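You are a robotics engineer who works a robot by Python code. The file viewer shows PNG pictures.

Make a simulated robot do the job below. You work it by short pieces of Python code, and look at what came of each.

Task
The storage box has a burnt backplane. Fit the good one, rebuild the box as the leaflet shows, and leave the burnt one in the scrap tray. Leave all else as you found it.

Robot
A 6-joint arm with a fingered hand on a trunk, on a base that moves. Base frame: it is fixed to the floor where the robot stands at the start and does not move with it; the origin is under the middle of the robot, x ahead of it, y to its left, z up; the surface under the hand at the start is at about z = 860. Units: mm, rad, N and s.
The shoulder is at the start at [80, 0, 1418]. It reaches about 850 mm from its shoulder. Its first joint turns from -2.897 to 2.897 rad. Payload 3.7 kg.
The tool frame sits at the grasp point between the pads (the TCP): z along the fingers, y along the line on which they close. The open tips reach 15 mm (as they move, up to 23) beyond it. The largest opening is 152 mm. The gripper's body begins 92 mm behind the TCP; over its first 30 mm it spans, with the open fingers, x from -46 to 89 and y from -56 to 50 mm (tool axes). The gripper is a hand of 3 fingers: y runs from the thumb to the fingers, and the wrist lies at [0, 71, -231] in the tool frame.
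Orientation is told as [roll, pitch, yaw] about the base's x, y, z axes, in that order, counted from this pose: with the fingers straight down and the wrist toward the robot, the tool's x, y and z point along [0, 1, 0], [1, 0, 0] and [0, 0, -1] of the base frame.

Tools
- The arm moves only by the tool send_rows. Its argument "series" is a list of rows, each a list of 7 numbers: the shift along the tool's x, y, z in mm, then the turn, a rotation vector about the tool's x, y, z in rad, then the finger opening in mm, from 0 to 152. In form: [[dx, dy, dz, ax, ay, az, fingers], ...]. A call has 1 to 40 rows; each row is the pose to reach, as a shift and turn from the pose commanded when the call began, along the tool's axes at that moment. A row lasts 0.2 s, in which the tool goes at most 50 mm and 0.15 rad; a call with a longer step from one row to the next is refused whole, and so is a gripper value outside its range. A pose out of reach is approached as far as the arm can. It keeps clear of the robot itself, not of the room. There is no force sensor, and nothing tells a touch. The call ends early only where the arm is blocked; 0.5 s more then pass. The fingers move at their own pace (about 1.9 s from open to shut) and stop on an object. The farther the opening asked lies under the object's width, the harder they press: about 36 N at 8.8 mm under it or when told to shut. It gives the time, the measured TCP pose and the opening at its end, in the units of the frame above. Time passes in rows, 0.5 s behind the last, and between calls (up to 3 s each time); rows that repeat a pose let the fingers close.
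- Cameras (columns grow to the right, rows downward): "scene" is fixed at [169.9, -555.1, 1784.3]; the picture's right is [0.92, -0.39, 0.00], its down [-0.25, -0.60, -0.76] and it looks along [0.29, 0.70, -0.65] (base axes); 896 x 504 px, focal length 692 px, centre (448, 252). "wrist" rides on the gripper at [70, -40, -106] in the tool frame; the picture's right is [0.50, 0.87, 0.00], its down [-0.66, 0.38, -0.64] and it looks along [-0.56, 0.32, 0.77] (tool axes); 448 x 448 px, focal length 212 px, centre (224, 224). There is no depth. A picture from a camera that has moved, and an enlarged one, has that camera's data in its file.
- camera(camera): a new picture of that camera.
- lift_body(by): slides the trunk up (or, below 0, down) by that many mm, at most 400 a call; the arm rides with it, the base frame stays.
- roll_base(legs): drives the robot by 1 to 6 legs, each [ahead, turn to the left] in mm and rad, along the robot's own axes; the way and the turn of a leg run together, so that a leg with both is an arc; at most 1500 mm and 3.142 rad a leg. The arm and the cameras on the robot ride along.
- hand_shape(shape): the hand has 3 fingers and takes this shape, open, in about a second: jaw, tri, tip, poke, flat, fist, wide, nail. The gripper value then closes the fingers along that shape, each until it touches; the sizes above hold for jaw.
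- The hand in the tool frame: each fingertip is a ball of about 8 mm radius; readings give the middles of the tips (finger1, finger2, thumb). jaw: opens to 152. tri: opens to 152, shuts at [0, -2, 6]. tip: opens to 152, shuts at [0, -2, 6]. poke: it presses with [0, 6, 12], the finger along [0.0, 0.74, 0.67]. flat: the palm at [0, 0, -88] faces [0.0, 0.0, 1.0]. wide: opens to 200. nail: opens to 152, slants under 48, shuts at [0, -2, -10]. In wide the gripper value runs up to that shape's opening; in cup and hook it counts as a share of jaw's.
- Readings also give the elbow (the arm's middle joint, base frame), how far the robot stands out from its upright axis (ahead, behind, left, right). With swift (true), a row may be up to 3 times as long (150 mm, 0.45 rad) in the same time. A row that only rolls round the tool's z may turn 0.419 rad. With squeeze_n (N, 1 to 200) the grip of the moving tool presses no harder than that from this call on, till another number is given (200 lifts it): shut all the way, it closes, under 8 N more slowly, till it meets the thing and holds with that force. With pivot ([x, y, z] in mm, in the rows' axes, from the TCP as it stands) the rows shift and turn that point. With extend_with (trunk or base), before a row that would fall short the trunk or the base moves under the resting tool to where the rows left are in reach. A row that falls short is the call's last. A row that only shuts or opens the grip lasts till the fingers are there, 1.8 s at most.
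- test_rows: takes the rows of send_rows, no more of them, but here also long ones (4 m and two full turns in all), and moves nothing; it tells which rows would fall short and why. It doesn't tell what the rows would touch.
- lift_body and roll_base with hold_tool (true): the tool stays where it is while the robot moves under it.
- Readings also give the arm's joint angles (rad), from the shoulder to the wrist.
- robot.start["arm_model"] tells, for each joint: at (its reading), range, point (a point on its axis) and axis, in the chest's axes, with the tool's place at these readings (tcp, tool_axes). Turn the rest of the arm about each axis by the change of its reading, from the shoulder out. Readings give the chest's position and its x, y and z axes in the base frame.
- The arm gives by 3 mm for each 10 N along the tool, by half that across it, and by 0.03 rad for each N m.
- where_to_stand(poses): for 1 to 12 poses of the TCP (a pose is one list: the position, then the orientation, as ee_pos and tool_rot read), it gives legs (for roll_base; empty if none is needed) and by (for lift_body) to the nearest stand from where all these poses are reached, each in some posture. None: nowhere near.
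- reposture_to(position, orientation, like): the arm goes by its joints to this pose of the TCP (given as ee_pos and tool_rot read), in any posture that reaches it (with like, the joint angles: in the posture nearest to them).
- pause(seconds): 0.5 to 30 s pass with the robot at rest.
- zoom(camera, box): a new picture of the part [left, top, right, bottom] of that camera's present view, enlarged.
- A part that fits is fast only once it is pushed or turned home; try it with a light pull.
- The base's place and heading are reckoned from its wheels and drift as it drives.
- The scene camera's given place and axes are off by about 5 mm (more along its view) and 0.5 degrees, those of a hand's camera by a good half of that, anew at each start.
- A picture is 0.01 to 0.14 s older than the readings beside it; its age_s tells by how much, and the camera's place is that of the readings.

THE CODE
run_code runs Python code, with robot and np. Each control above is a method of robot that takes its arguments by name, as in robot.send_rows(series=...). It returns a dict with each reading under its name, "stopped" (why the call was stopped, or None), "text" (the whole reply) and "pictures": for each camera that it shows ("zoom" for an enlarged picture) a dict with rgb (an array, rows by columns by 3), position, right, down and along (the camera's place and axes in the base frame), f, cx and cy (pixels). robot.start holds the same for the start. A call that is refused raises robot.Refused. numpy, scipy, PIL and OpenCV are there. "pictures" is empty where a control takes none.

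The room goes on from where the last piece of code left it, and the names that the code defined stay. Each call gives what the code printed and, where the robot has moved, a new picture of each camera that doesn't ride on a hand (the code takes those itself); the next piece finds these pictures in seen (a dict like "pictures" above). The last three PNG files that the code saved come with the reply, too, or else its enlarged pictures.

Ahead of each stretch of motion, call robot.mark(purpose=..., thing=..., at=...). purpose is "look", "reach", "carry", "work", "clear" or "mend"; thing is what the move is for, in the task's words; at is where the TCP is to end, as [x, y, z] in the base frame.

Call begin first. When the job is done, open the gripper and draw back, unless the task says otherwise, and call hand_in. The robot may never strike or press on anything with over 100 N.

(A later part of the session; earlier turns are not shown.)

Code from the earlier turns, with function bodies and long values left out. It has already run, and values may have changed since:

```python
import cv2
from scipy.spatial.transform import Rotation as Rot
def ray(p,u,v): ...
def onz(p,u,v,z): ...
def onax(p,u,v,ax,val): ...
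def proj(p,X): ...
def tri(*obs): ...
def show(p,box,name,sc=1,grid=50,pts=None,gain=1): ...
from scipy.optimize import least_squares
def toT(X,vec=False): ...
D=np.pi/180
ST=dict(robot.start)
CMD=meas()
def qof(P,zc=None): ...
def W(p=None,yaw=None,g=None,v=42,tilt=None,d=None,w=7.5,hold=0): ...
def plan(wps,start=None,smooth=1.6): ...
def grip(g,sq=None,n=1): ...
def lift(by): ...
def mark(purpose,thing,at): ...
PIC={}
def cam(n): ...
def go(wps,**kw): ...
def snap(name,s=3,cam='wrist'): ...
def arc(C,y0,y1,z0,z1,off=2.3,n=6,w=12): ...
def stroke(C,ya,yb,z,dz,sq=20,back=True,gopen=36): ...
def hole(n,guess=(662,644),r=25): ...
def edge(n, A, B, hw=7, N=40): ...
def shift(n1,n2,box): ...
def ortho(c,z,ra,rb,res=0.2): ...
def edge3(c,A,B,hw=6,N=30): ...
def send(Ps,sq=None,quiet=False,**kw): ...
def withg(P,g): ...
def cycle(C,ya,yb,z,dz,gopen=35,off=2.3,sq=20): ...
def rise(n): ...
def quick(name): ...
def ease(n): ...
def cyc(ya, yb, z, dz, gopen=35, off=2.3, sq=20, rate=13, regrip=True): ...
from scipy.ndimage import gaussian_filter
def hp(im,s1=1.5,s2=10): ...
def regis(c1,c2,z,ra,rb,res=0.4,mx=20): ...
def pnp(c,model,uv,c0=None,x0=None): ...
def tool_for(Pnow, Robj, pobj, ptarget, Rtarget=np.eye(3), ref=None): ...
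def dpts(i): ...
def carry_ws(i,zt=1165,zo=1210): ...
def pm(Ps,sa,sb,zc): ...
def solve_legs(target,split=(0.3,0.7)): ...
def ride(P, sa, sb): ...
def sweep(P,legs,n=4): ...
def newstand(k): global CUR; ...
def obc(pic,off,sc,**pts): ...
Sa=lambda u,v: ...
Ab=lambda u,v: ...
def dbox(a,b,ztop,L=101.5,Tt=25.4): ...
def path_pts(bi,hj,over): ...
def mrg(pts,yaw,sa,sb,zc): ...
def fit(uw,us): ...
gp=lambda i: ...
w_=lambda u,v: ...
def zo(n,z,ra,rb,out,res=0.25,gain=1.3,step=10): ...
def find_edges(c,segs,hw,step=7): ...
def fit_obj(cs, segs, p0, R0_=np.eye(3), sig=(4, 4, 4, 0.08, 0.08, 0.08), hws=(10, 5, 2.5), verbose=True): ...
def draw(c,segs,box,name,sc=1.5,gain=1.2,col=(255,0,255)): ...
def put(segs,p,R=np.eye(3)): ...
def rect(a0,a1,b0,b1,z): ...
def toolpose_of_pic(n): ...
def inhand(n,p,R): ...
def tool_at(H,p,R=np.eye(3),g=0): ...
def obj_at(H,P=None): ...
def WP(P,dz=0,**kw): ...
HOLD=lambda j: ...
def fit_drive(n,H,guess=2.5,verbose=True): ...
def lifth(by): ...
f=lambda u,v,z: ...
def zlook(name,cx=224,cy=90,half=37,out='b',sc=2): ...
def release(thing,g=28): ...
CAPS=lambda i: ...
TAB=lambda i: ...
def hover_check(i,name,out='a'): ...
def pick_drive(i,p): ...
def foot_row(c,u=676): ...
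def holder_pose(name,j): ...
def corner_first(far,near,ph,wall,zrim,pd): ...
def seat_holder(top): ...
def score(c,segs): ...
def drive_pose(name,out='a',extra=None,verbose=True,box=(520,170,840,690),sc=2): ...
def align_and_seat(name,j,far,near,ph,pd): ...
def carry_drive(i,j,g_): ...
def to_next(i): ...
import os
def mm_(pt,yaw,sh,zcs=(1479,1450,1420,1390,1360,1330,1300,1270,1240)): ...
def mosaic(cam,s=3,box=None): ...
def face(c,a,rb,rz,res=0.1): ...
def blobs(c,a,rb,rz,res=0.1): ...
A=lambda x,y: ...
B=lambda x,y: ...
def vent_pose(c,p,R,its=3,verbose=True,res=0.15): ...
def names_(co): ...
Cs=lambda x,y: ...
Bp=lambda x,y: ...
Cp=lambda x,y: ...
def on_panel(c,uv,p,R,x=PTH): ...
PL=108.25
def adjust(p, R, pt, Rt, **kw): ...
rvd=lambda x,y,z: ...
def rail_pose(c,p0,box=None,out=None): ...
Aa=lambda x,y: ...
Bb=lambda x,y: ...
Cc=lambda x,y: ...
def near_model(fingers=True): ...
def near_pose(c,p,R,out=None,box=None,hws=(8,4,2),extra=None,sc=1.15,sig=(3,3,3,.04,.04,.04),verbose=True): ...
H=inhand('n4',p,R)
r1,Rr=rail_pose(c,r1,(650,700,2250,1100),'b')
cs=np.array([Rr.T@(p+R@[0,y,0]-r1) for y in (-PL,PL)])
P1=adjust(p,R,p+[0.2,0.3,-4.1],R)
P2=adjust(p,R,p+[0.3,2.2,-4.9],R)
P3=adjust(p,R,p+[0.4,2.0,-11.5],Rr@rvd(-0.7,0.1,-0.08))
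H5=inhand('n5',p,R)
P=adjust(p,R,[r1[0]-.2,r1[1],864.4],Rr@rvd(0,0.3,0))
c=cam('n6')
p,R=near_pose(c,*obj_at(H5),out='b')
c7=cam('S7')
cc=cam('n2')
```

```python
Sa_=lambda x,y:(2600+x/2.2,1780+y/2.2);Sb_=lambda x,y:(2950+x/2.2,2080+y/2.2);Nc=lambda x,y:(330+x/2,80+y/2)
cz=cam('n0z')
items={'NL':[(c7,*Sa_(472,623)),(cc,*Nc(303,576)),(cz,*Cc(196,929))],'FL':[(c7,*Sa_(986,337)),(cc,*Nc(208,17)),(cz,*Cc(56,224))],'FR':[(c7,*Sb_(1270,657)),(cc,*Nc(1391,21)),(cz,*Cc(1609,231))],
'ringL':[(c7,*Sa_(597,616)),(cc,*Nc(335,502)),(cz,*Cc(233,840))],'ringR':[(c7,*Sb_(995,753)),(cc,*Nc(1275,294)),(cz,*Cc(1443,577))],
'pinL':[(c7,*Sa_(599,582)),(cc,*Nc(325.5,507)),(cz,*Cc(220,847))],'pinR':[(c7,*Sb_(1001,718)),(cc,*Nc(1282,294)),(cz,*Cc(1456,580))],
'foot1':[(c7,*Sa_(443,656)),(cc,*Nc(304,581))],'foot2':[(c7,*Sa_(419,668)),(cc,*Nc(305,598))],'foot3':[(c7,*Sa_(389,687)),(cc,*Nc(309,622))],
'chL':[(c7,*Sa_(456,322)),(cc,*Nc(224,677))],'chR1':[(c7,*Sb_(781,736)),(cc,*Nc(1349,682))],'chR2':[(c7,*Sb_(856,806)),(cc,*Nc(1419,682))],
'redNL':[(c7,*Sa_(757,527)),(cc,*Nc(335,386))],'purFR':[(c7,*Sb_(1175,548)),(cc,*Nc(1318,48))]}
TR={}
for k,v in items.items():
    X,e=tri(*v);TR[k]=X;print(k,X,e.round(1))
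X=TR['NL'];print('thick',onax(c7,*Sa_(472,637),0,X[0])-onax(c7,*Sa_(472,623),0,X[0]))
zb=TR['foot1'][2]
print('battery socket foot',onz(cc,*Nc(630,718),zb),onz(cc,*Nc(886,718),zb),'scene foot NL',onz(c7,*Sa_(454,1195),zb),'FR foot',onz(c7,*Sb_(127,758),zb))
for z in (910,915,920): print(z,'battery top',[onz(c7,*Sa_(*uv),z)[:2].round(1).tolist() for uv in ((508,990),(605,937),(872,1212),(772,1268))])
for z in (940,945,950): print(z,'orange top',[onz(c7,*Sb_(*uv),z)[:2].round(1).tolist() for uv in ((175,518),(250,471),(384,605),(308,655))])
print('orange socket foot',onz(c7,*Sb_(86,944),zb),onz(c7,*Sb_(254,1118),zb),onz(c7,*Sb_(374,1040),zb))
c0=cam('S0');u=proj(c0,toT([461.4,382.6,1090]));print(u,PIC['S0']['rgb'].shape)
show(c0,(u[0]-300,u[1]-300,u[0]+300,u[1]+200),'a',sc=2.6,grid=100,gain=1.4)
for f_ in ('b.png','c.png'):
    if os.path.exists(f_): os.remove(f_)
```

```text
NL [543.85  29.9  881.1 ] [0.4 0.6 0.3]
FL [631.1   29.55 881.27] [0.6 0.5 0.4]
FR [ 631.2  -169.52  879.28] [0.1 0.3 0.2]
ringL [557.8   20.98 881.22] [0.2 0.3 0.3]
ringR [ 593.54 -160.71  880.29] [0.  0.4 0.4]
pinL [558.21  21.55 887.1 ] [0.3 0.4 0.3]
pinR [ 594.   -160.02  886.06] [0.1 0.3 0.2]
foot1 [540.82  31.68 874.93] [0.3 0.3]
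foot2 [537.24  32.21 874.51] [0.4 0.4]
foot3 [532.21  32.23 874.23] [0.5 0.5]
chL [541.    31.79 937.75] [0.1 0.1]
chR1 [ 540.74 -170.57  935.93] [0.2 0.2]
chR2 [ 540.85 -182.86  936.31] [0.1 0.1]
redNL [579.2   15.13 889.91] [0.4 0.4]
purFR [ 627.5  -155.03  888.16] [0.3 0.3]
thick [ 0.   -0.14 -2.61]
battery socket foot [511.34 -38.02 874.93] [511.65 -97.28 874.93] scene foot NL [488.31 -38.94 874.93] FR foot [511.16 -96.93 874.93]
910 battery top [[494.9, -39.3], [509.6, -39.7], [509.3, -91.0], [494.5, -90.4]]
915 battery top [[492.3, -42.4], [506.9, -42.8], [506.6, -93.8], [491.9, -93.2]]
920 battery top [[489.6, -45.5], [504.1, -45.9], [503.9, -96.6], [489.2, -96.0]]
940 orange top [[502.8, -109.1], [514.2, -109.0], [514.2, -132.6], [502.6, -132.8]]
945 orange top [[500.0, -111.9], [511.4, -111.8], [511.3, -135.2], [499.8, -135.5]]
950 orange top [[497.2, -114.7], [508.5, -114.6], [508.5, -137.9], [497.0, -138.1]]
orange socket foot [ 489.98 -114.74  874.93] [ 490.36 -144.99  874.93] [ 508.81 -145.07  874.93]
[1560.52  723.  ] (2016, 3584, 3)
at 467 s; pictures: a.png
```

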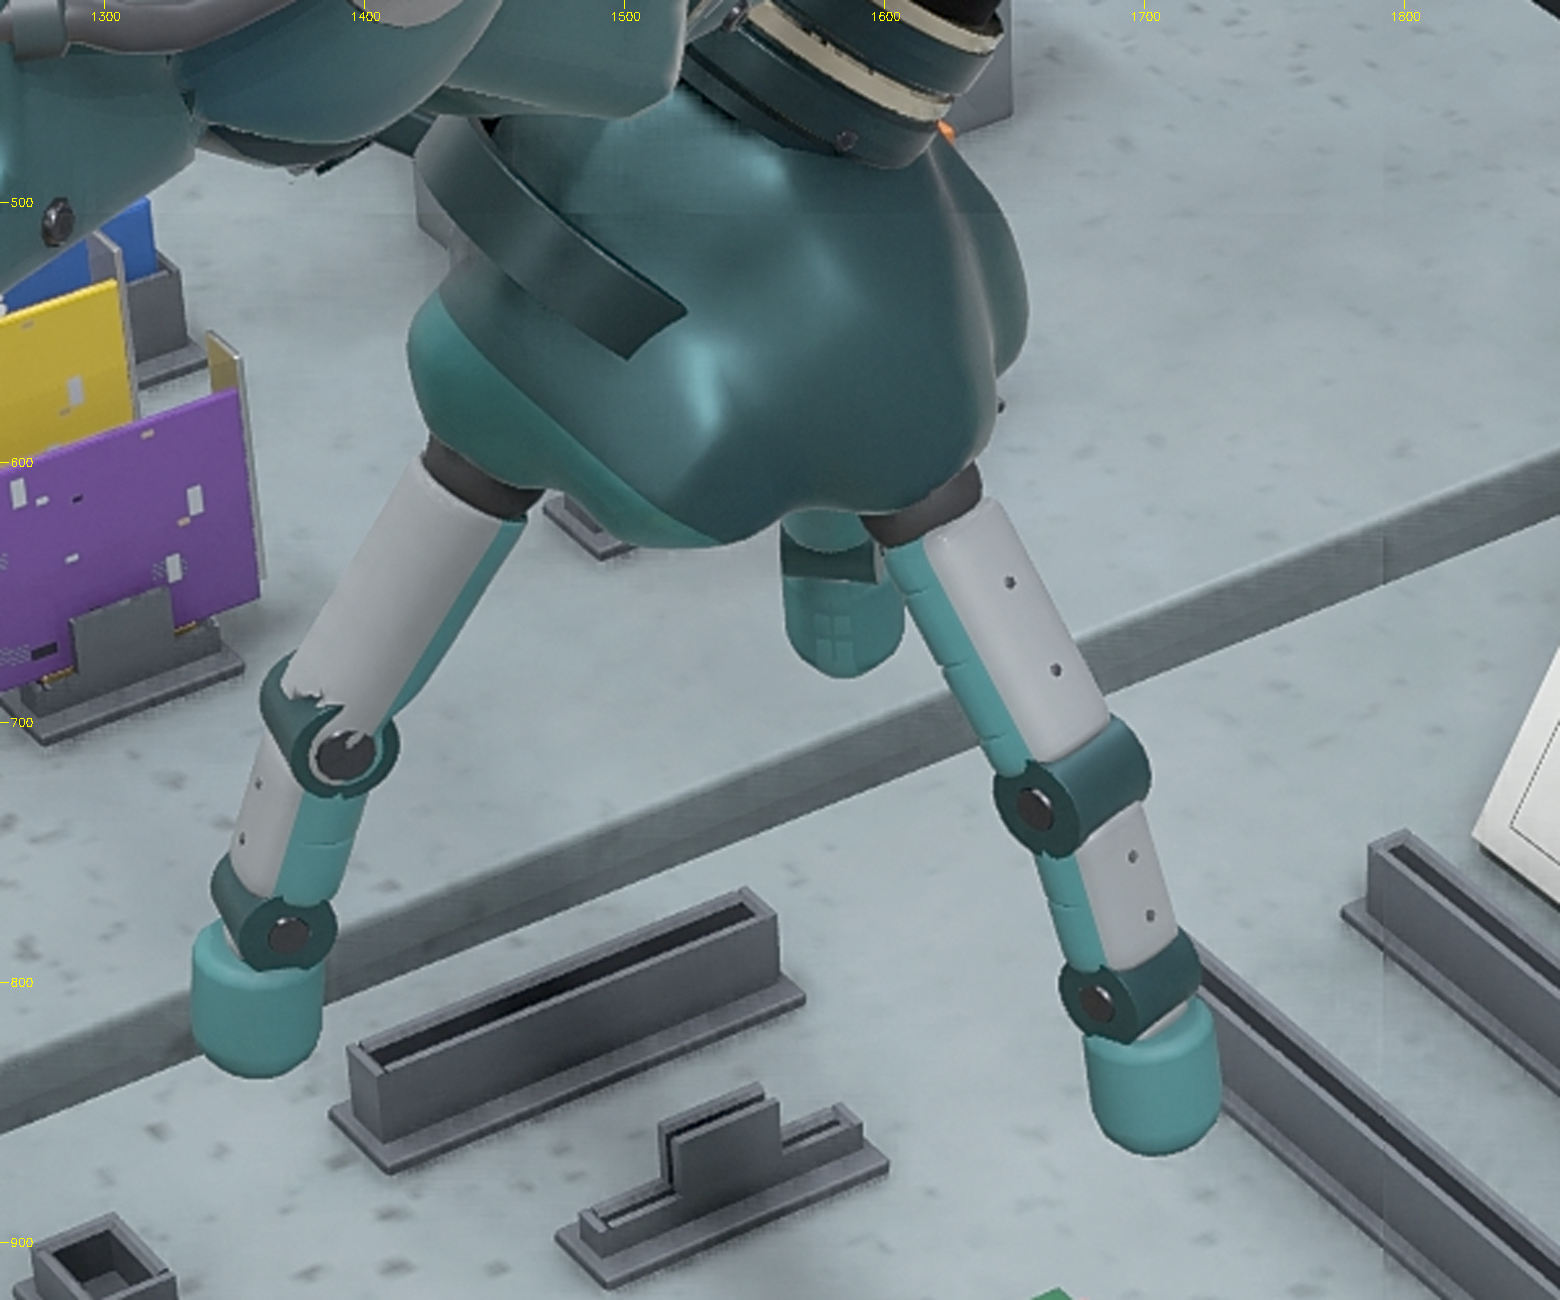

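```python
release('near side panel',g=27)
mark('clear','near side panel',CMD[:3]+[0,0,80]);lift(80)
snap('n7',4);c=cam('n7');show(c,(0,200,1792,1300),'b',sc=.85,grid=100,gain=1.3)
mark('reach','burnt backplane',[585.3,-69.6,894])
ws=[W([738,150,1066],yaw=-120,tilt=(0,0),v=40),W([715,-20,1058]),W([620,-69,1010],v=36),W([588,-69.6,965],v=28),W([585.5,-69.6,922],v=16,hold=.3)]
Ps=plan(ws,smooth=2);print(Ps[:,:3].round())
go(ws,smooth=2)
snap('o0',6);c=cam('o0');show(c,(0,200,2688,1900),'a',sc=.6,grid=200,gain=1.3)
```

```text
t 469.9 stop None meas [ 730.75  333.29 1056.84 -120.2     0.28   -0.82   29.1 ] err [-1.49  1.76  0.33 -0.21 -0.11 -0.2 ] trunk 1475.5 q [-0.524, 0.859, 0.0, 0.873, 0.204, -1.049, 2.815] tips [[19.8, 11.0, 5.5], [-18.9, 10.7, 5.7], [0.2, -21.9, 6.1]]
[[ 733.  321. 1057.]
 [ 733.  292. 1059.]
 [ 735.  252. 1061.]
 [ 736.  213. 1063.]
 [ 737.  173. 1065.]
 [ 735.  133. 1065.]
 [ 730.   92. 1063.]
 [ 725.   50. 1061.]
 [ 718.   10. 1059.]
 [ 703.  -21. 1052.]
 [ 678.  -39. 1039.]
 [ 649.  -54. 1025.]
 [ 623.  -65. 1008.]
 [ 604.  -69.  987.]
 [ 592.  -70.  966.]
 [ 587.  -70.  949.]
 [ 586.  -70.  934.]
 [ 586.  -70.  924.]
 [ 586.  -70.  922.]]
rows 19 min margin 0.21 at row 0 [ 732.57  321.05 1057.06 -120.  ] q [-0.5, 0.83, 0.0, 0.93, 0.22, -1.09, 2.8] max dq 0.16
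t 474.0 stop None meas [ 583.23  -68.42  921.86 -119.8     0.14   -0.08   29.1 ] err [-2.27  1.18 -0.14  0.2   0.14 -0.08] trunk 1475.6 q [0.337, -0.133, 0.0, 1.911, 0.634, -1.471, 2.026] tips [[19.8, 11.0, 5.5], [-18.9, 10.7, 5.7], [0.2, -21.9, 6.1]]
at 474 s; pictures: scene, b.png, a.png
```

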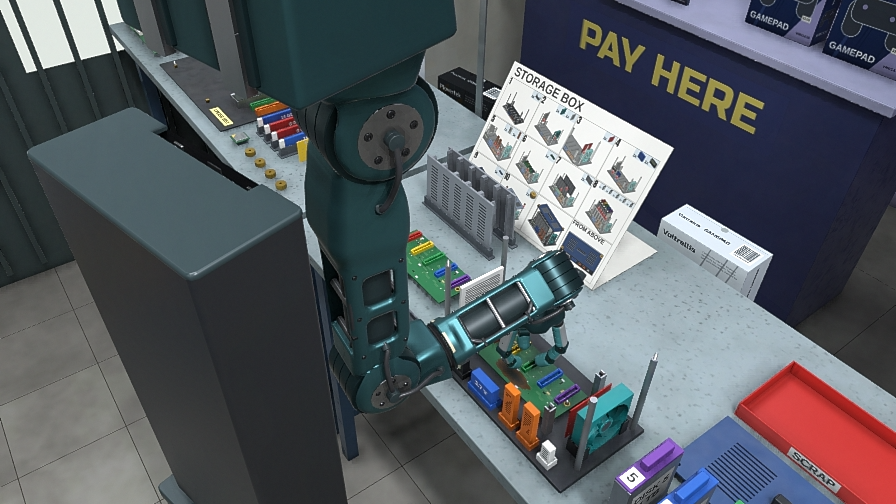

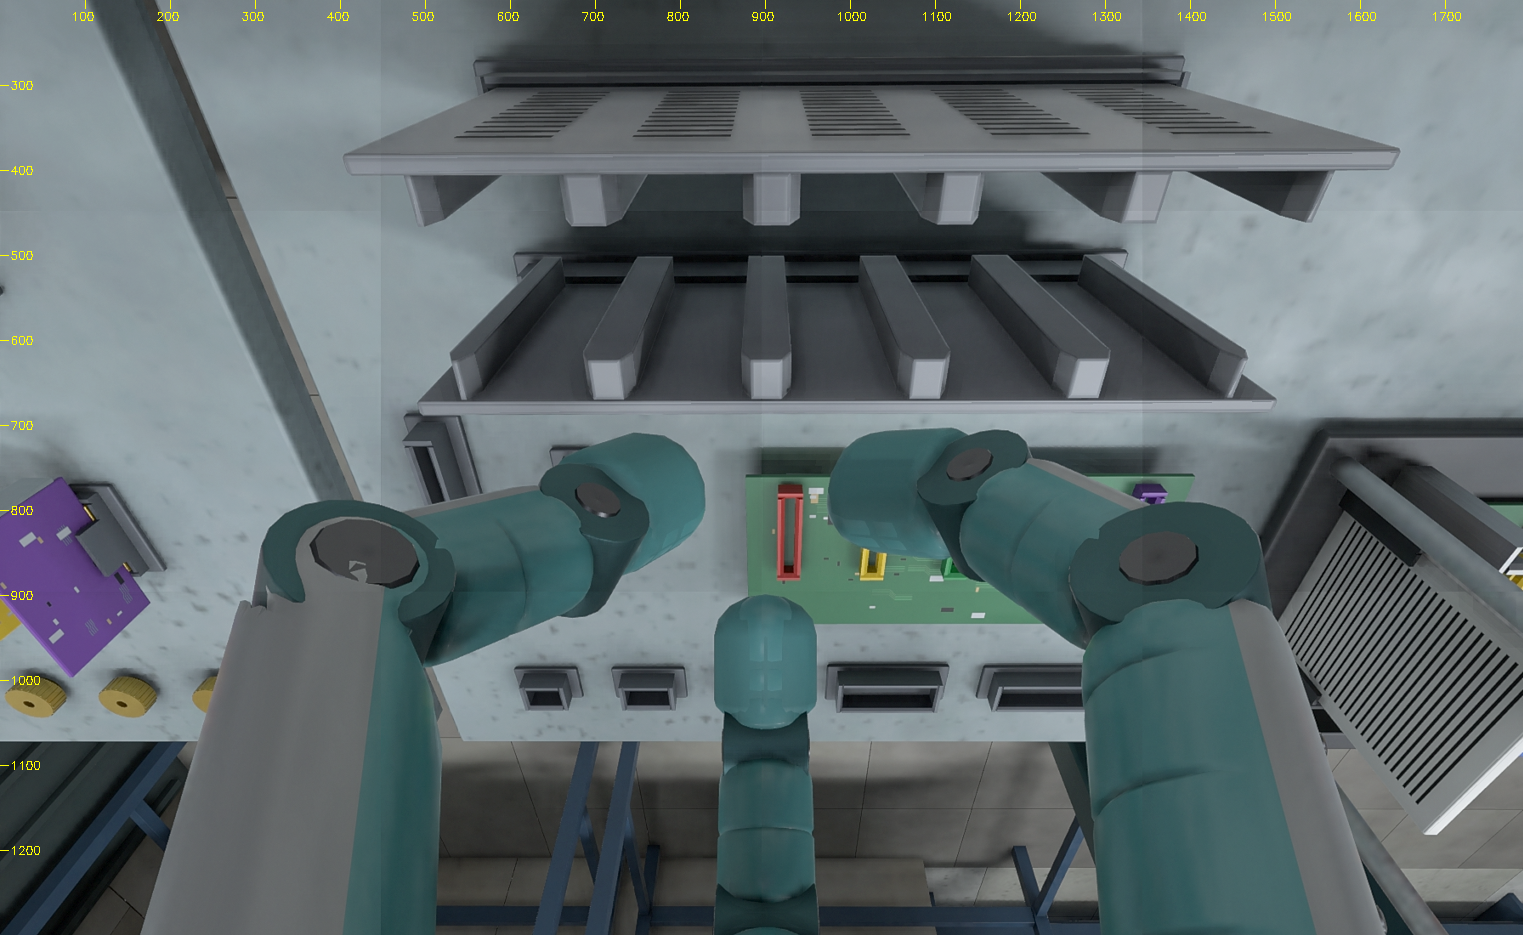

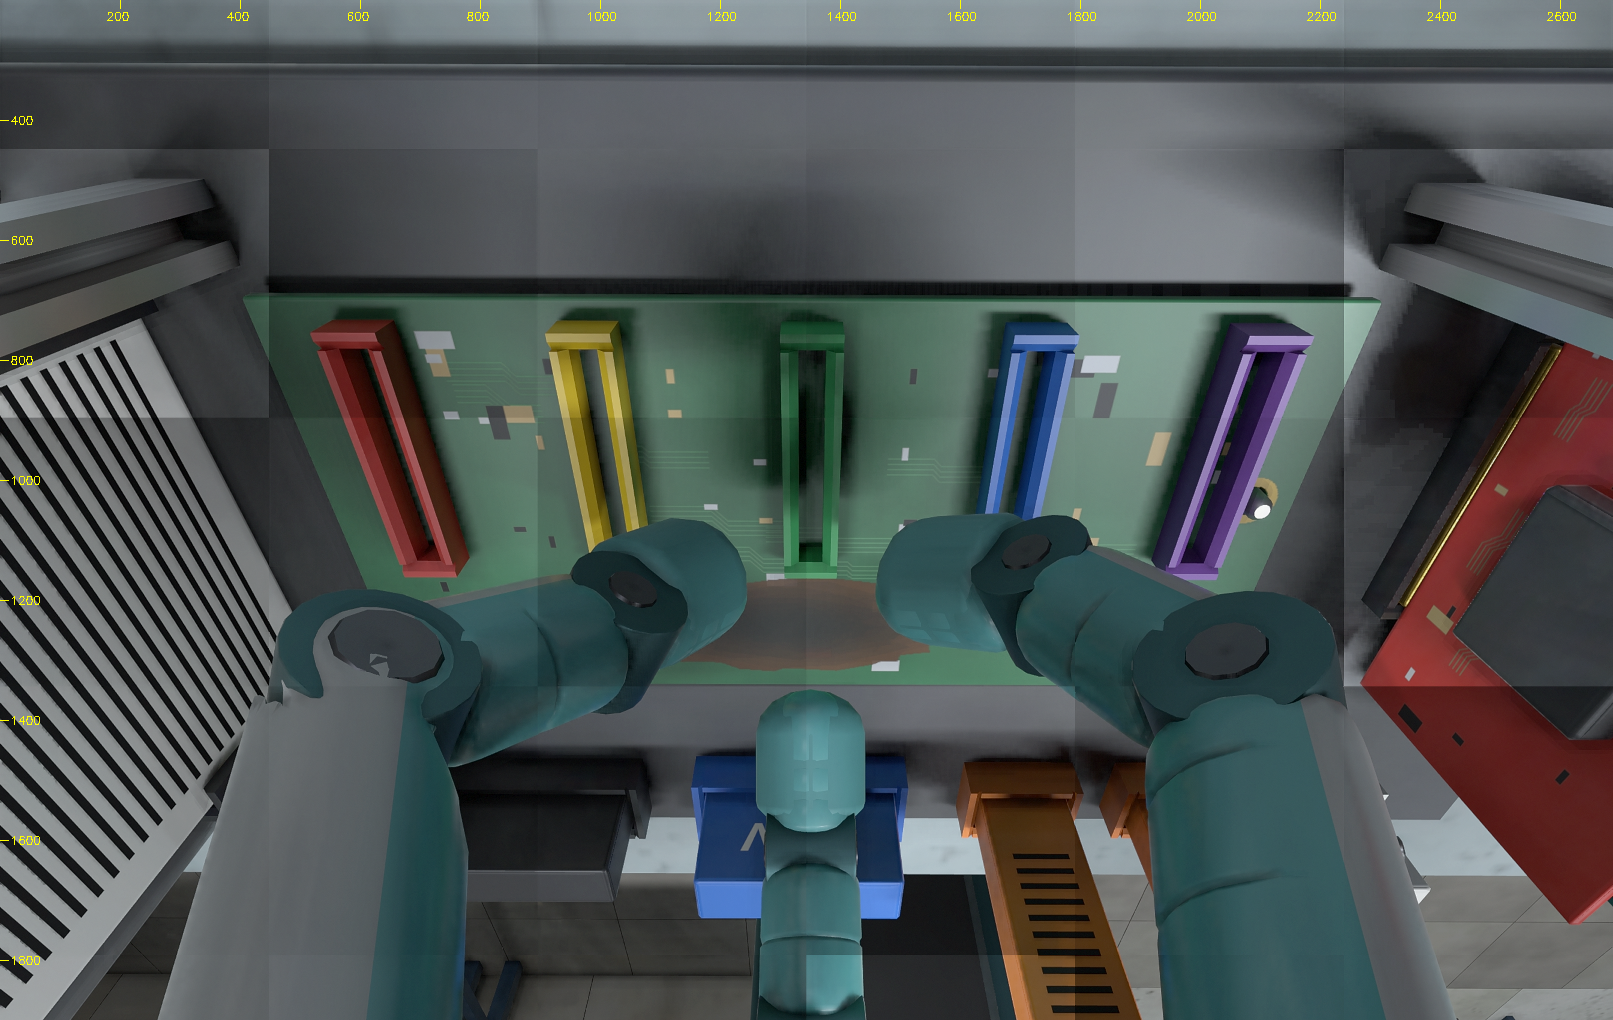

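```python
BD=np.array([43.65,99.55,-8.0,40.3,5.55,8.0,0.0])
def board_segs(d,mode='hand'):
    hw,hl,x0,x1,sw,sh,yo=d;sg=[]
    sg+=[[(hw,y,0),(hw,y+38,0)] for y in (-97,-58,-19,20,59)]
    xl=-8 if mode=='hand' else -41
    sg+=[[(hw-1,s*hl,0),(xl,s*hl,0)] for s in (1,-1)]
    sg+=[[(-hw,-22,0),(-hw,22,0)]] if mode=='hand' else [[(-hw,y,0),(-hw,y+38,0)] for y in (-97,-58,-19,20,59)]
    for y in (80,40,0,-40,-80):
        xs=x0+3 if mode!='hand' else (x0+8 if abs(y)==80 else x0+18)
        y+=yo
        for s in (1,-1): sg.append([(xs,y+s*sw,sh),(x1-4,y+s*sw,sh)])
        sg.append([(x1,y-sw+.6,sh),(x1,y+sw-.6,sh)])
        if mode!='hand': sg.append([(x0,y-sw+.6,sh),(x0,y+sw-.6,sh)])
        else: sg.append([(x1,y-sw+.6,0),(x1,y+sw-.6,0)])
        if abs(y)>60: s=-np.sign(y);sg.append([(xs,y+s*sw,0),(x1-2,y+s*sw,0)])
    return np.array(sg,float)
def fit_multi(cs,segf,d0,dsig,poses,hws=(5,3,2),psig=(3,3,3,.03,.03,.03)):
    n=len(cs);x=np.zeros(len(d0)+6*n);sig=np.r_[dsig,np.tile(psig,n)];nd=len(d0)
    def world(x,i):
        y=x[nd+6*i:nd+6*i+6];return segf(d0+x[:nd],i)@(Rot.from_rotvec(y[3:]).as_matrix()@poses[i][1]).T+poses[i][0]+y[:3]
    for hw in hws:
        dat=[]
        for i,c_ in enumerate(cs):
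            E=find_edges(c_,world(x,i),hw);dat.append([np.array([e[j] for e in E]) for j in range(4)])
        def res(x):
            o=[]
            for i,(k,f,q,nn) in enumerate(dat):
                S_=world(x,i);o.append(((proj(cs[i],S_[k,0]+f[:,None]*(S_[k,1]-S_[k,0]))-q)*nn).sum(1))
            return np.concatenate(o)
        for it in range(4):
            w=1/np.sqrt(1+(res(x)/(hw*(0.5 if it<2 else 0.25)))**2) if it else 1
            x=least_squares(lambda x:np.r_[res(x)*w/1.5,x/sig],x,x_scale=sig).x
    r=res(x);print('dims',d0+x[:nd],'n',len(r),'inl %.2f'%np.mean(np.abs(r)<1),'med %.2f'%np.median(np.abs(r)))
    out=[(poses[i][0]+x[nd+6*i:nd+6*i+3],Rot.from_rotvec(x[nd+6*i+3:nd+6*i+6]).as_matrix()@poses[i][1]) for i in range(n)]
    for p_,R_ in out: print(p_,Rot.from_matrix(R_).as_rotvec()/D)
    return d0+x[:nd],out
modes=['hand','top','top'];css=[cam('o0'),cam('n0z'),cam('n2')]
ps=[fit_obj(c_,board_segs(BD,m_),[587.6,-69.6,880.5],sig=(3,3,3,.02,.02,.02),hws=(14,7,4)) for c_,m_ in zip(css,modes)]
BD,ps=fit_multi(css,lambda d,i:board_segs(d,modes[i]),BD,np.ones(7),ps)
pO,RO=ps[0];draw(c,put(board_segs(BD),pO,RO),(300,560,2400,1400),'a',sc=.8,gain=1.3)
x_,Rt_=toolpose_of_pic('o0');print('tcp',x_,'rel',x_-pO)
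```

```text
fit [586.66 -69.23 879.72] rot [-0.01  0.07 -0.  ] n 623 inl 0.84 med 0.25
fit [588.   -69.52 880.74] rot [ 0.04  1.05 -0.01] n 685 inl 0.79 med 0.52
fit [587.05 -69.53 880.46] rot [ 0.12  0.24 -0.01] n 471 inl 0.92 med 0.27
dims [43.87 99.86 -8.28 40.23  5.53  7.89  0.01] n 1780 inl 0.95 med 0.17
[586.75 -69.24 879.72] [-0.   -0.09 -0.  ]
[587.82 -69.55 880.31] [-0.    0.07  0.01]
[586.95 -69.57 879.99] [ 0.01 -0.1   0.  ]
tcp [583.46 -68.86 921.77] rel [-3.28  0.38 42.05]
at 474 s; pictures: a.png
```

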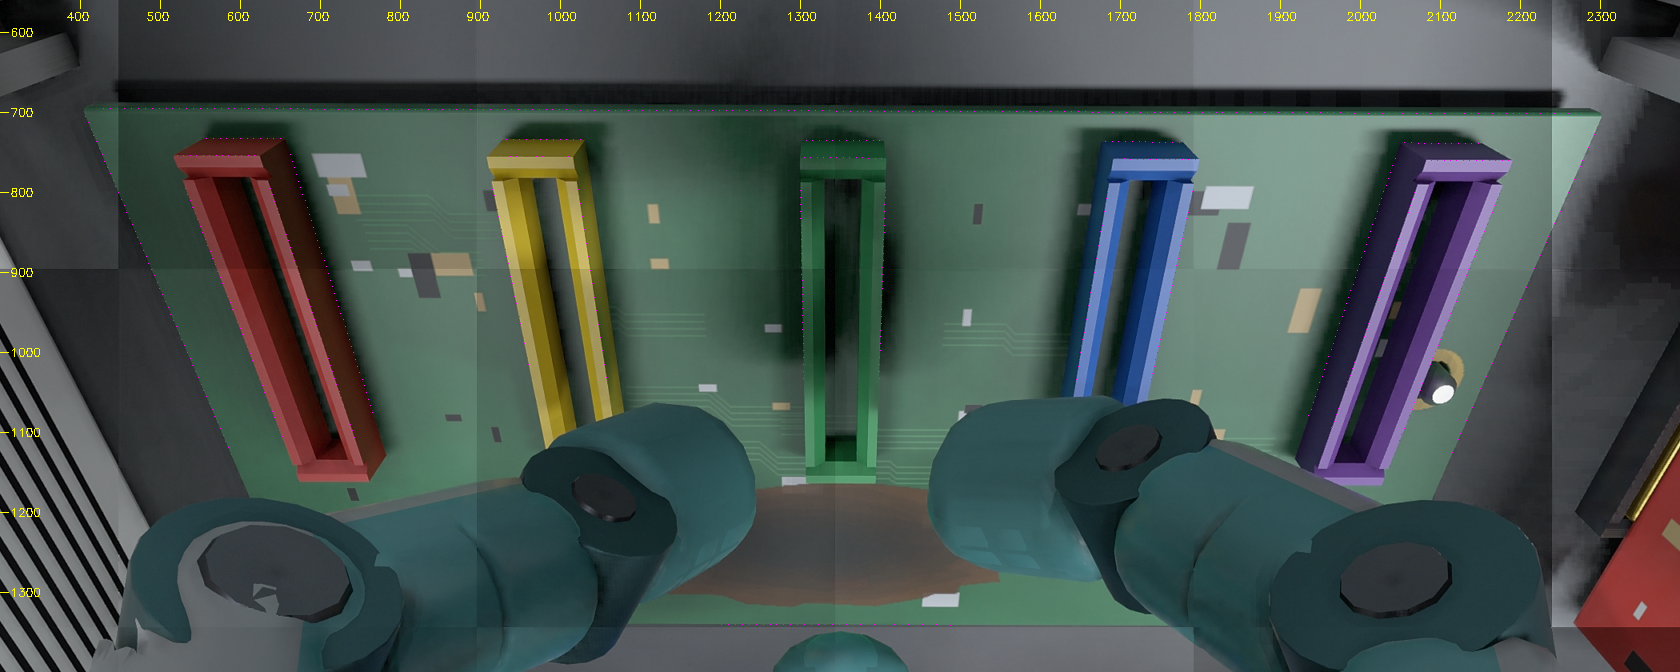

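```python
def board_pose(c,p,R,out=None,extra=None,hws=(12,6,3),sig=(3,3,3,.04,.04,.04),box=None):
    k=c['f']/1274;sg=board_segs(BD)
    p,R=fit_obj(c,sg,p,R,sig=sig,hws=[max(h*k,2) for h in hws])
    if out: draw(c,put(sg,p,R) if extra is None else np.vstack([put(sg,p,R),extra]),np.array(box or [0,300,2688,1700])*k,out,sc=.62/k,gain=1.3)
    return p,R
rel=x_-pO
go([W(d=[(-2.3-rel[0])*.6,-rel[1]*.6,-(rel[2]-19)],v=10),W(d=[0,0,-6.2],v=3.5,hold=.2)],smooth=1)
snap('o1',6);c=cam('o1');pO,RO=board_pose(c,pO,RO,'b');x_,Rt_=toolpose_of_pic('o1');print('rel',x_-pO)
```

```text
rows 6 min margin 0.55 at row 0 [ 585.61  -69.64  917.72 -120.  ] q [0.34, -0.12, 0.0, 1.89, 0.63, -1.46, 2.02] max dq 0.03
t 475.3 stop None meas [ 584.49  -68.9   894.21 -119.72    0.14   -0.08   28.9 ] err [-1.6   0.93  1.46  0.28  0.14 -0.08] trunk 1475.6 q [0.34, -0.131, 0.0, 1.803, 0.644, -1.389, 1.958] tips [[19.8, 11.0, 5.5], [-18.9, 10.7, 5.7], [0.2, -21.9, 6.1]]
fit [587.   -68.77 879.73] rot [-0.04 -0.08  0.01] n 590 inl 0.80 med 0.23
rel [-2.43 -0.33 14.37]
at 475 s; pictures: scene, b.png
```

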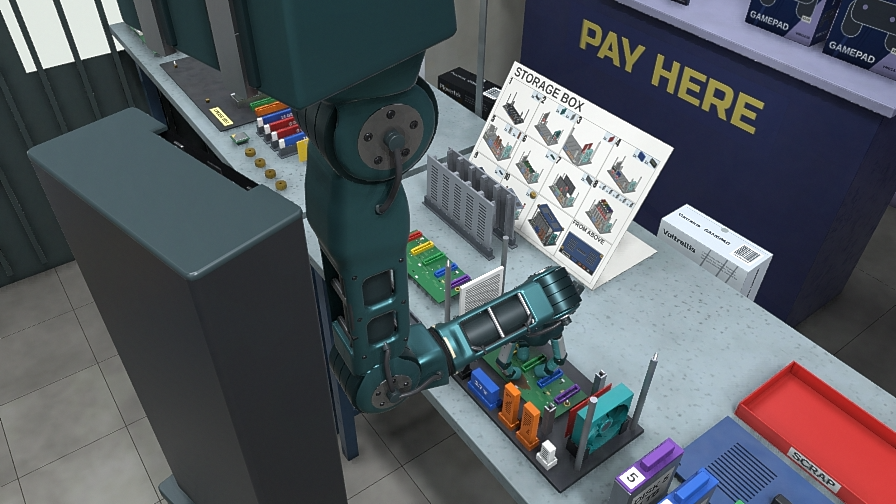

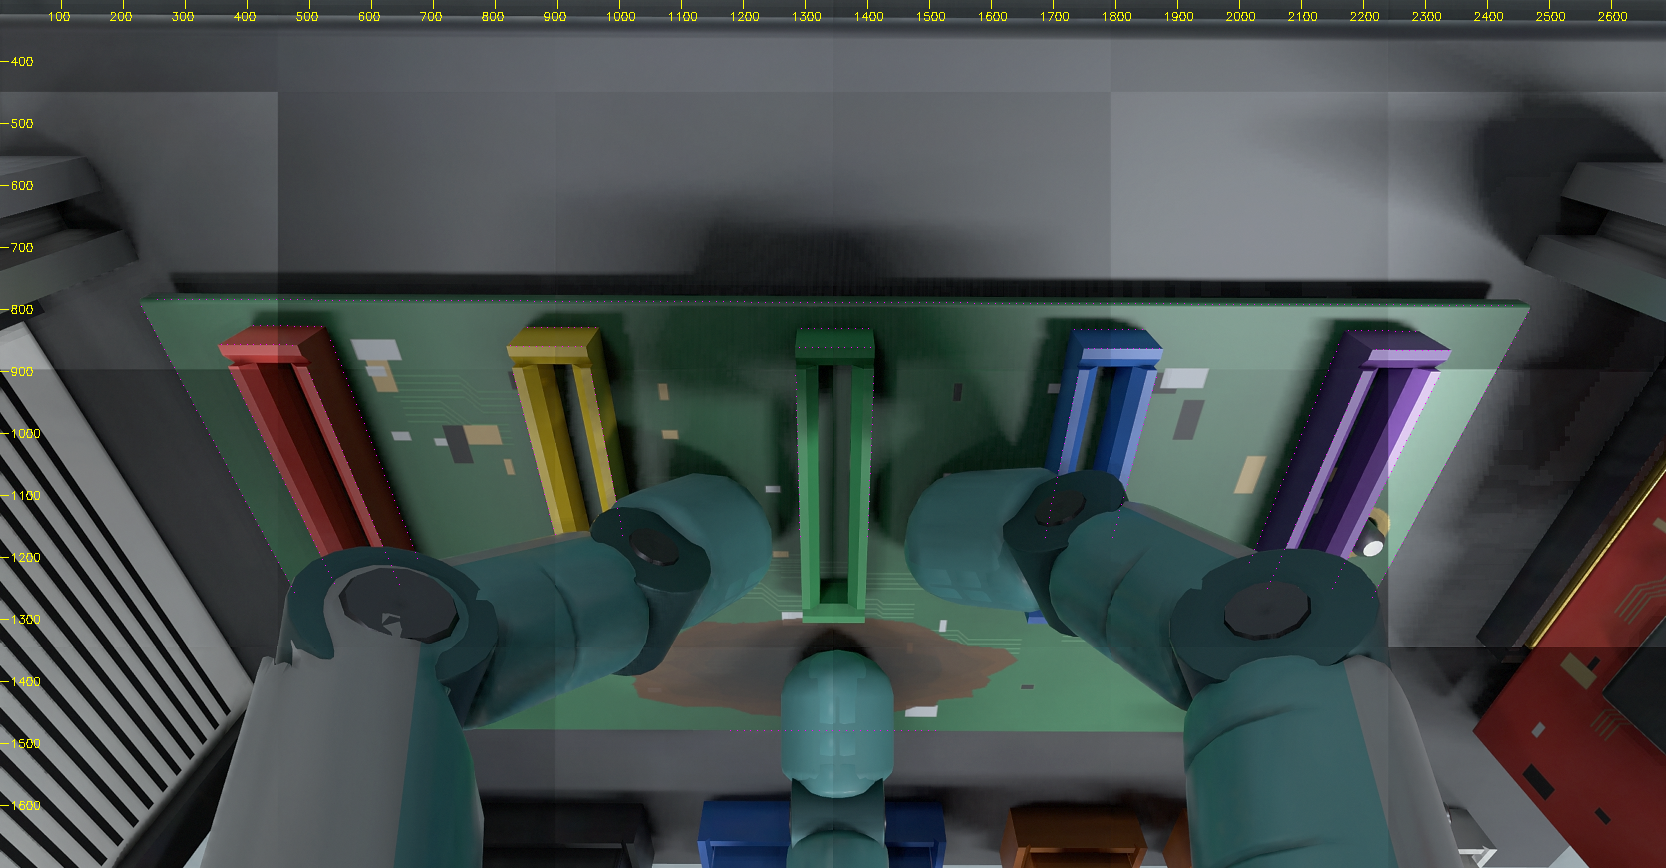

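```python
go([W(d=[0,0,-1.6],g=22,v=2)],smooth=.5)
grip(0,sq=26,n=2)
snap('o2',6);c=cam('o2');pO2,RO2=board_pose(c,pO,RO,'a');x_,Rt_=toolpose_of_pic('o2');print('rel',x_-pO2,np.linalg.norm(np.array(ST['fingertips'])[:,:2],axis=1))
```

```text
rows 2 min margin 0.63 at row 0 [ 586.09  -69.83  891.95 -120.  ] q [0.34, -0.12, 0.0, 1.79, 0.64, -1.38, 1.96] max dq 0.00
t 476.5 stop None meas [ 585.08  -70.06  893.3  -119.83    0.19   -0.21   21.1 ] err [-1.01 -0.23  2.15  0.17  0.19 -0.21] trunk 1475.8 q [0.344, -0.131, 0.0, 1.799, 0.646, -1.386, 1.953] tips [[15.1, 8.3, 5.5], [-15.6, 8.3, 5.7], [-0.1, -17.2, 4.6]]
t 477.4 stop None meas [ 586.13  -69.66  895.   -119.82    0.23   -0.42    9.4 ] err [ 0.04  0.17  3.85  0.18  0.23 -0.42] trunk 1475.7 q [0.342, -0.129, 0.0, 1.803, 0.646, -1.386, 1.957] tips [[11.4, 6.7, 6.0], [-10.7, 5.3, 5.9], [0.5, -14.9, 5.6]]
fit [587.18 -68.84 880.  ] rot [0.01 0.02 0.  ] n 469 inl 0.91 med 0.12
rel [-1.13 -0.93 15.11] [13.22 11.94 14.91]
at 477 s; pictures: scene, a.png
```

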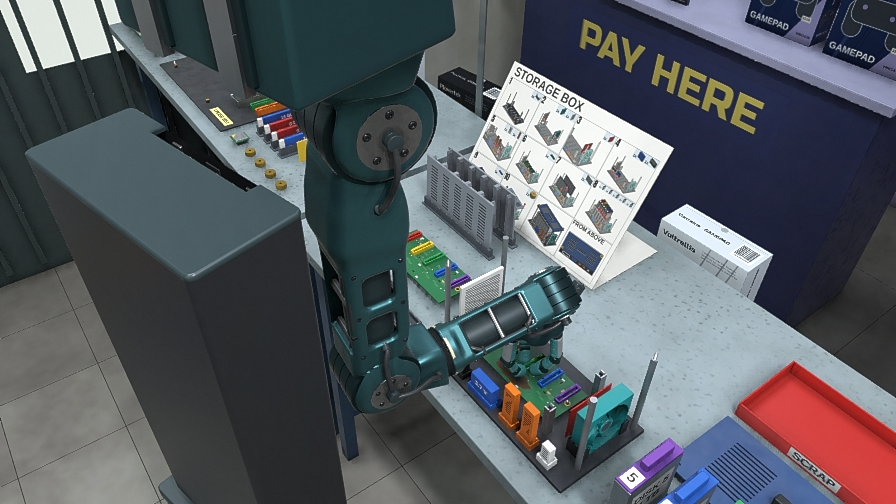

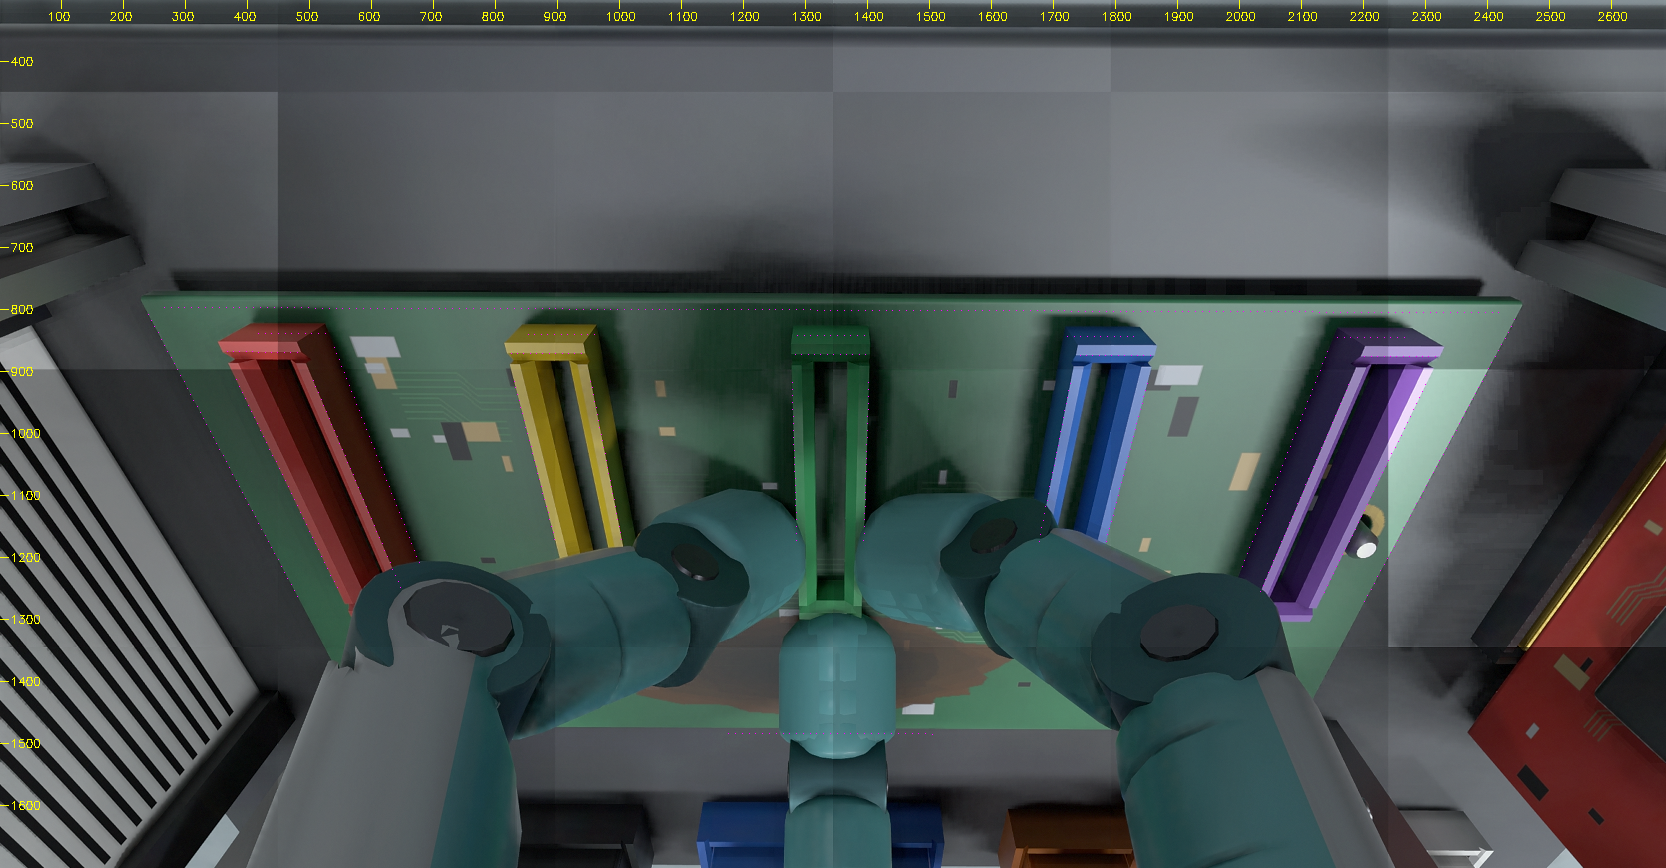

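```python
cz=cam('n0z');pz,Rz_=ps[1]
def on_obj(c,uv,p,R,z=0):
    o,d=ray(c,*uv);o=R.T@(o-p);d=R.T@d;return o+d*(z-o[2])/d[2]
COMP=np.array([on_obj(cz,Cc(*uv),pz,Rz_) for uv in [(309,293),(304,325),(317,424),(363,433),(413,422),(437,472),(629,355),(631,421),(745,508),(670,589),(747,614),(393,631),(437,655),(647,636),(565,709),(632,707),(487,729),(272,740),(967,356),(951,493),(945,626),(1227,335),(1233,398),(1309,484),(1193,603),(1201,659),(1163,697),(1264,764),(1321,750),(941,738),(908,893),(293,832),(1045,848)]])
def patch(c,p,R,X,hw,res=0.1):
    g=np.arange(-hw,hw+res/2,res);Xg,Yg=np.meshgrid(X[0]+g,X[1]+g,indexing='ij')
    uv=proj(c,np.stack([Xg,Yg,np.zeros_like(Xg)],-1)@R.T+p)-.5
    im=cv2.remap(c['rgb'],uv[...,0].astype(np.float32),uv[...,1].astype(np.float32),cv2.INTER_LINEAR).astype(np.float32)
    return gaussian_filter(np.log(im[...,0]+8),1.5)
TPL=[patch(cz,pz,Rz_,X,4.0) for X in COMP]
def board_tex(c,p,R,srch=(5,1.5,1.0),verbose=True,thr=0.8):
    p=np.array(p,float);R=np.array(R,float)
    for sr in srch:
        Xs=[];Us=[]
        for X,T_ in zip(COMP,TPL):
            I=patch(c,p,R,X,4.0+sr);m_=cv2.matchTemplate(I,T_,cv2.TM_CCOEFF_NORMED);i,j=np.unravel_index(m_.argmax(),m_.shape)
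            if m_[i,j]<thr or not(0<i<m_.shape[0]-1 and 0<j<m_.shape[1]-1): continue
            di=.5*(m_[i-1,j]-m_[i+1,j])/(m_[i-1,j]-2*m_[i,j]+m_[i+1,j]-1e-9);dj=.5*(m_[i,j-1]-m_[i,j+1])/(m_[i,j-1]-2*m_[i,j]+m_[i,j+1]-1e-9)
            Xs.append(X);Us.append(proj(c,R@(X+[(i+di)*.1-sr,(j+dj)*.1-sr,0])+p))
        Xs=np.array(Xs);Us=np.array(Us)
        f=lambda x:np.r_[(proj(c,Xs@(Rot.from_rotvec(x[3:]).as_matrix()@R).T+p+x[:3])-Us).ravel(),x/[20,20,20,.3,.3,.3]]
        x=np.zeros(6)
        for fs in (8,2,.7): s=least_squares(f,x,x_scale=[1,1,1,.01,.01,.01],loss='cauchy',f_scale=fs);x=s.x
        p=p+x[:3];R=Rot.from_rotvec(x[3:]).as_matrix()@R
    e=np.linalg.norm(s.fun[:-6].reshape(-1,2),axis=1)
    if verbose: print('board',p,Rot.from_matrix(R).as_rotvec()/D,'n',len(Xs),'inl',(e<1.5).sum(),'med %.2f'%np.median(e))
    return p,R
for n in ('o0','o1','o2'):
    p,R=board_tex(cam(n),pO,RO);print('   rel',toolpose_of_pic(n)[0]-p)
H=inhand('o2',p,R)
mark('work','burnt backplane',CMD[:3]+[0,0,18])
go([W(d=[0,0,8],v=2.5)],smooth=.6)
snap('o3',6);c=cam('o3');p,R=board_tex(c,p+[0,0,3],R);print('rel',toolpose_of_pic('o3')[0]-p)
draw(c,put(board_segs(BD),p,R),(0,300,2688,1700),'a',sc=.62,gain=1.3)
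```

```text
board [586.8  -69.22 879.82] [-0.13  0.12  0.06] n 15 inl 14 med 0.49
   rel [-3.33  0.36 41.95]
board [587.05 -68.73 879.86] [-0.21  0.12  0.1 ] n 11 inl 10 med 0.52
   rel [-2.48 -0.38 14.24]
board [588.7  -68.81 880.06] [-0.07  0.08  0.05] n 12 inl 12 med 0.40
   rel [-2.66 -0.96 15.05]
rows 4 min margin 0.61 at row 3 [ 586.09  -69.83  899.15 -120.  ] q [0.34, -0.13, 0.0, 1.82, 0.64, -1.4, 1.98] max dq 0.01
t 478.6 stop None meas [ 583.51  -69.43  899.76 -119.83    0.14    0.06    9.6 ] err [-2.57  0.4   0.6   0.17  0.14  0.06] trunk 1476.1 q [0.34, -0.134, 0.0, 1.827, 0.641, -1.407, 1.974] tips [[9.6, 5.2, 4.9], [-4.1, 2.8, 2.5], [0.7, -8.7, 4.0]]
board [588.93 -68.54 882.8 ] [-0.39  1.68  0.09] n 17 inl 15 med 0.37
rel [-5.47 -0.75 17.06]
at 479 s; pictures: scene, a.png
```

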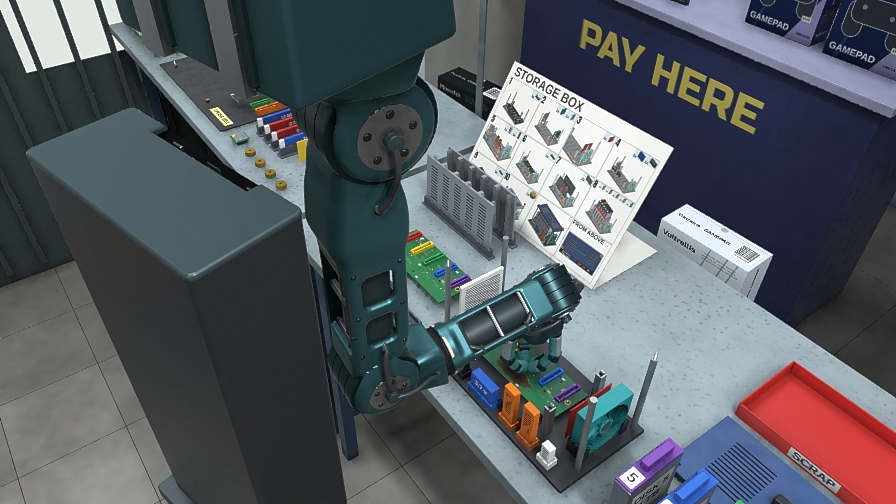

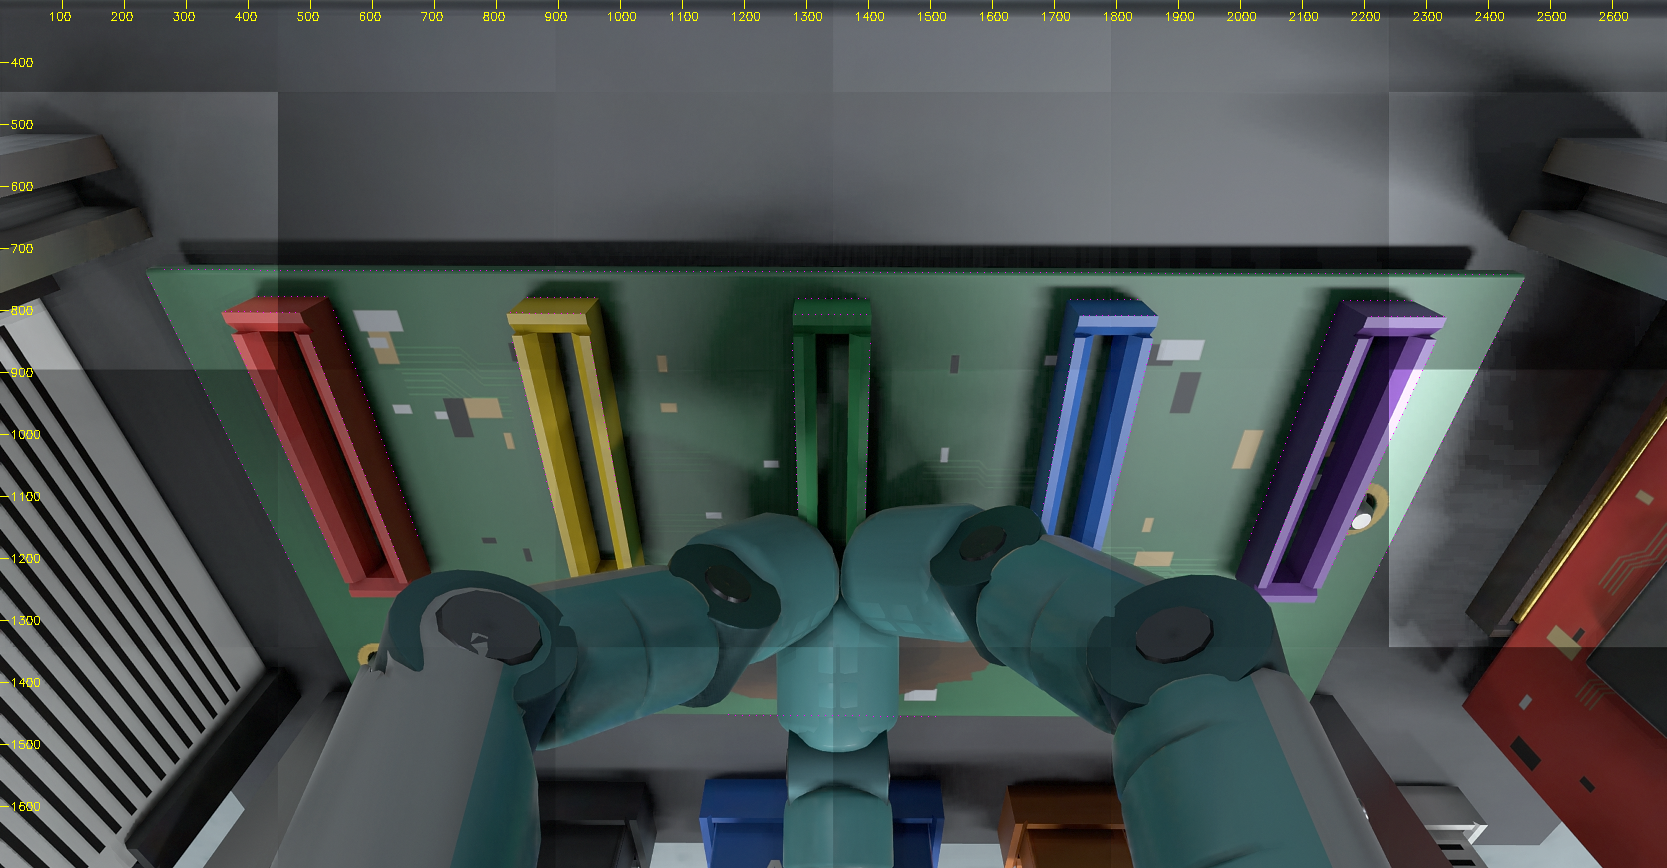

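```python
mark('mend','burnt backplane',[606,-69.5,888])
go([W(d=[0,0,-1],g=22,v=3),W([590,-69.6,907],g=50,v=8),W([607.5,-69.6,908],g=134,v=8,hold=.8)],smooth=1)
snap('o4',6);c=cam('o4');p,R=board_tex(c,[587.6,-69,881],np.eye(3));print('rel',toolpose_of_pic('o4')[0]-p)
draw(c,put(board_segs(BD),p,R),(0,300,2688,2000),'a',sc=.6,gain=1.3)
snap('S8',6,'scene');show(cam('S8'),(2800,1800,3700,2600),'b',sc=1.7,grid=100,gain=1.4)
```

```text
rows 11 min margin 0.58 at row 4 [ 593.35  -69.6   907.19 -120.  ] q [0.34, -0.1, 0.0, 1.83, 0.63, -1.42, 2.0] max dq 0.01
t 481.9 stop None meas [ 605.28  -69.2   908.43 -119.77    0.08   -0.05  118.3 ] err [-2.22  0.4   0.43  0.23  0.08 -0.05] trunk 1476.2 q [0.33, -0.07, 0.0, 1.796, 0.635, -1.426, 2.0] tips [[61.0, 35.1, 7.7], [-61.2, 35.0, 6.9], [0.0, -70.3, 7.1]]
board [587.58 -68.48 880.15] [-0.05  0.09  0.08] n 22 inl 21 med 0.26
rel [18.01 -0.65 28.29]
at 482 s; pictures: scene, a.png, b.png
```

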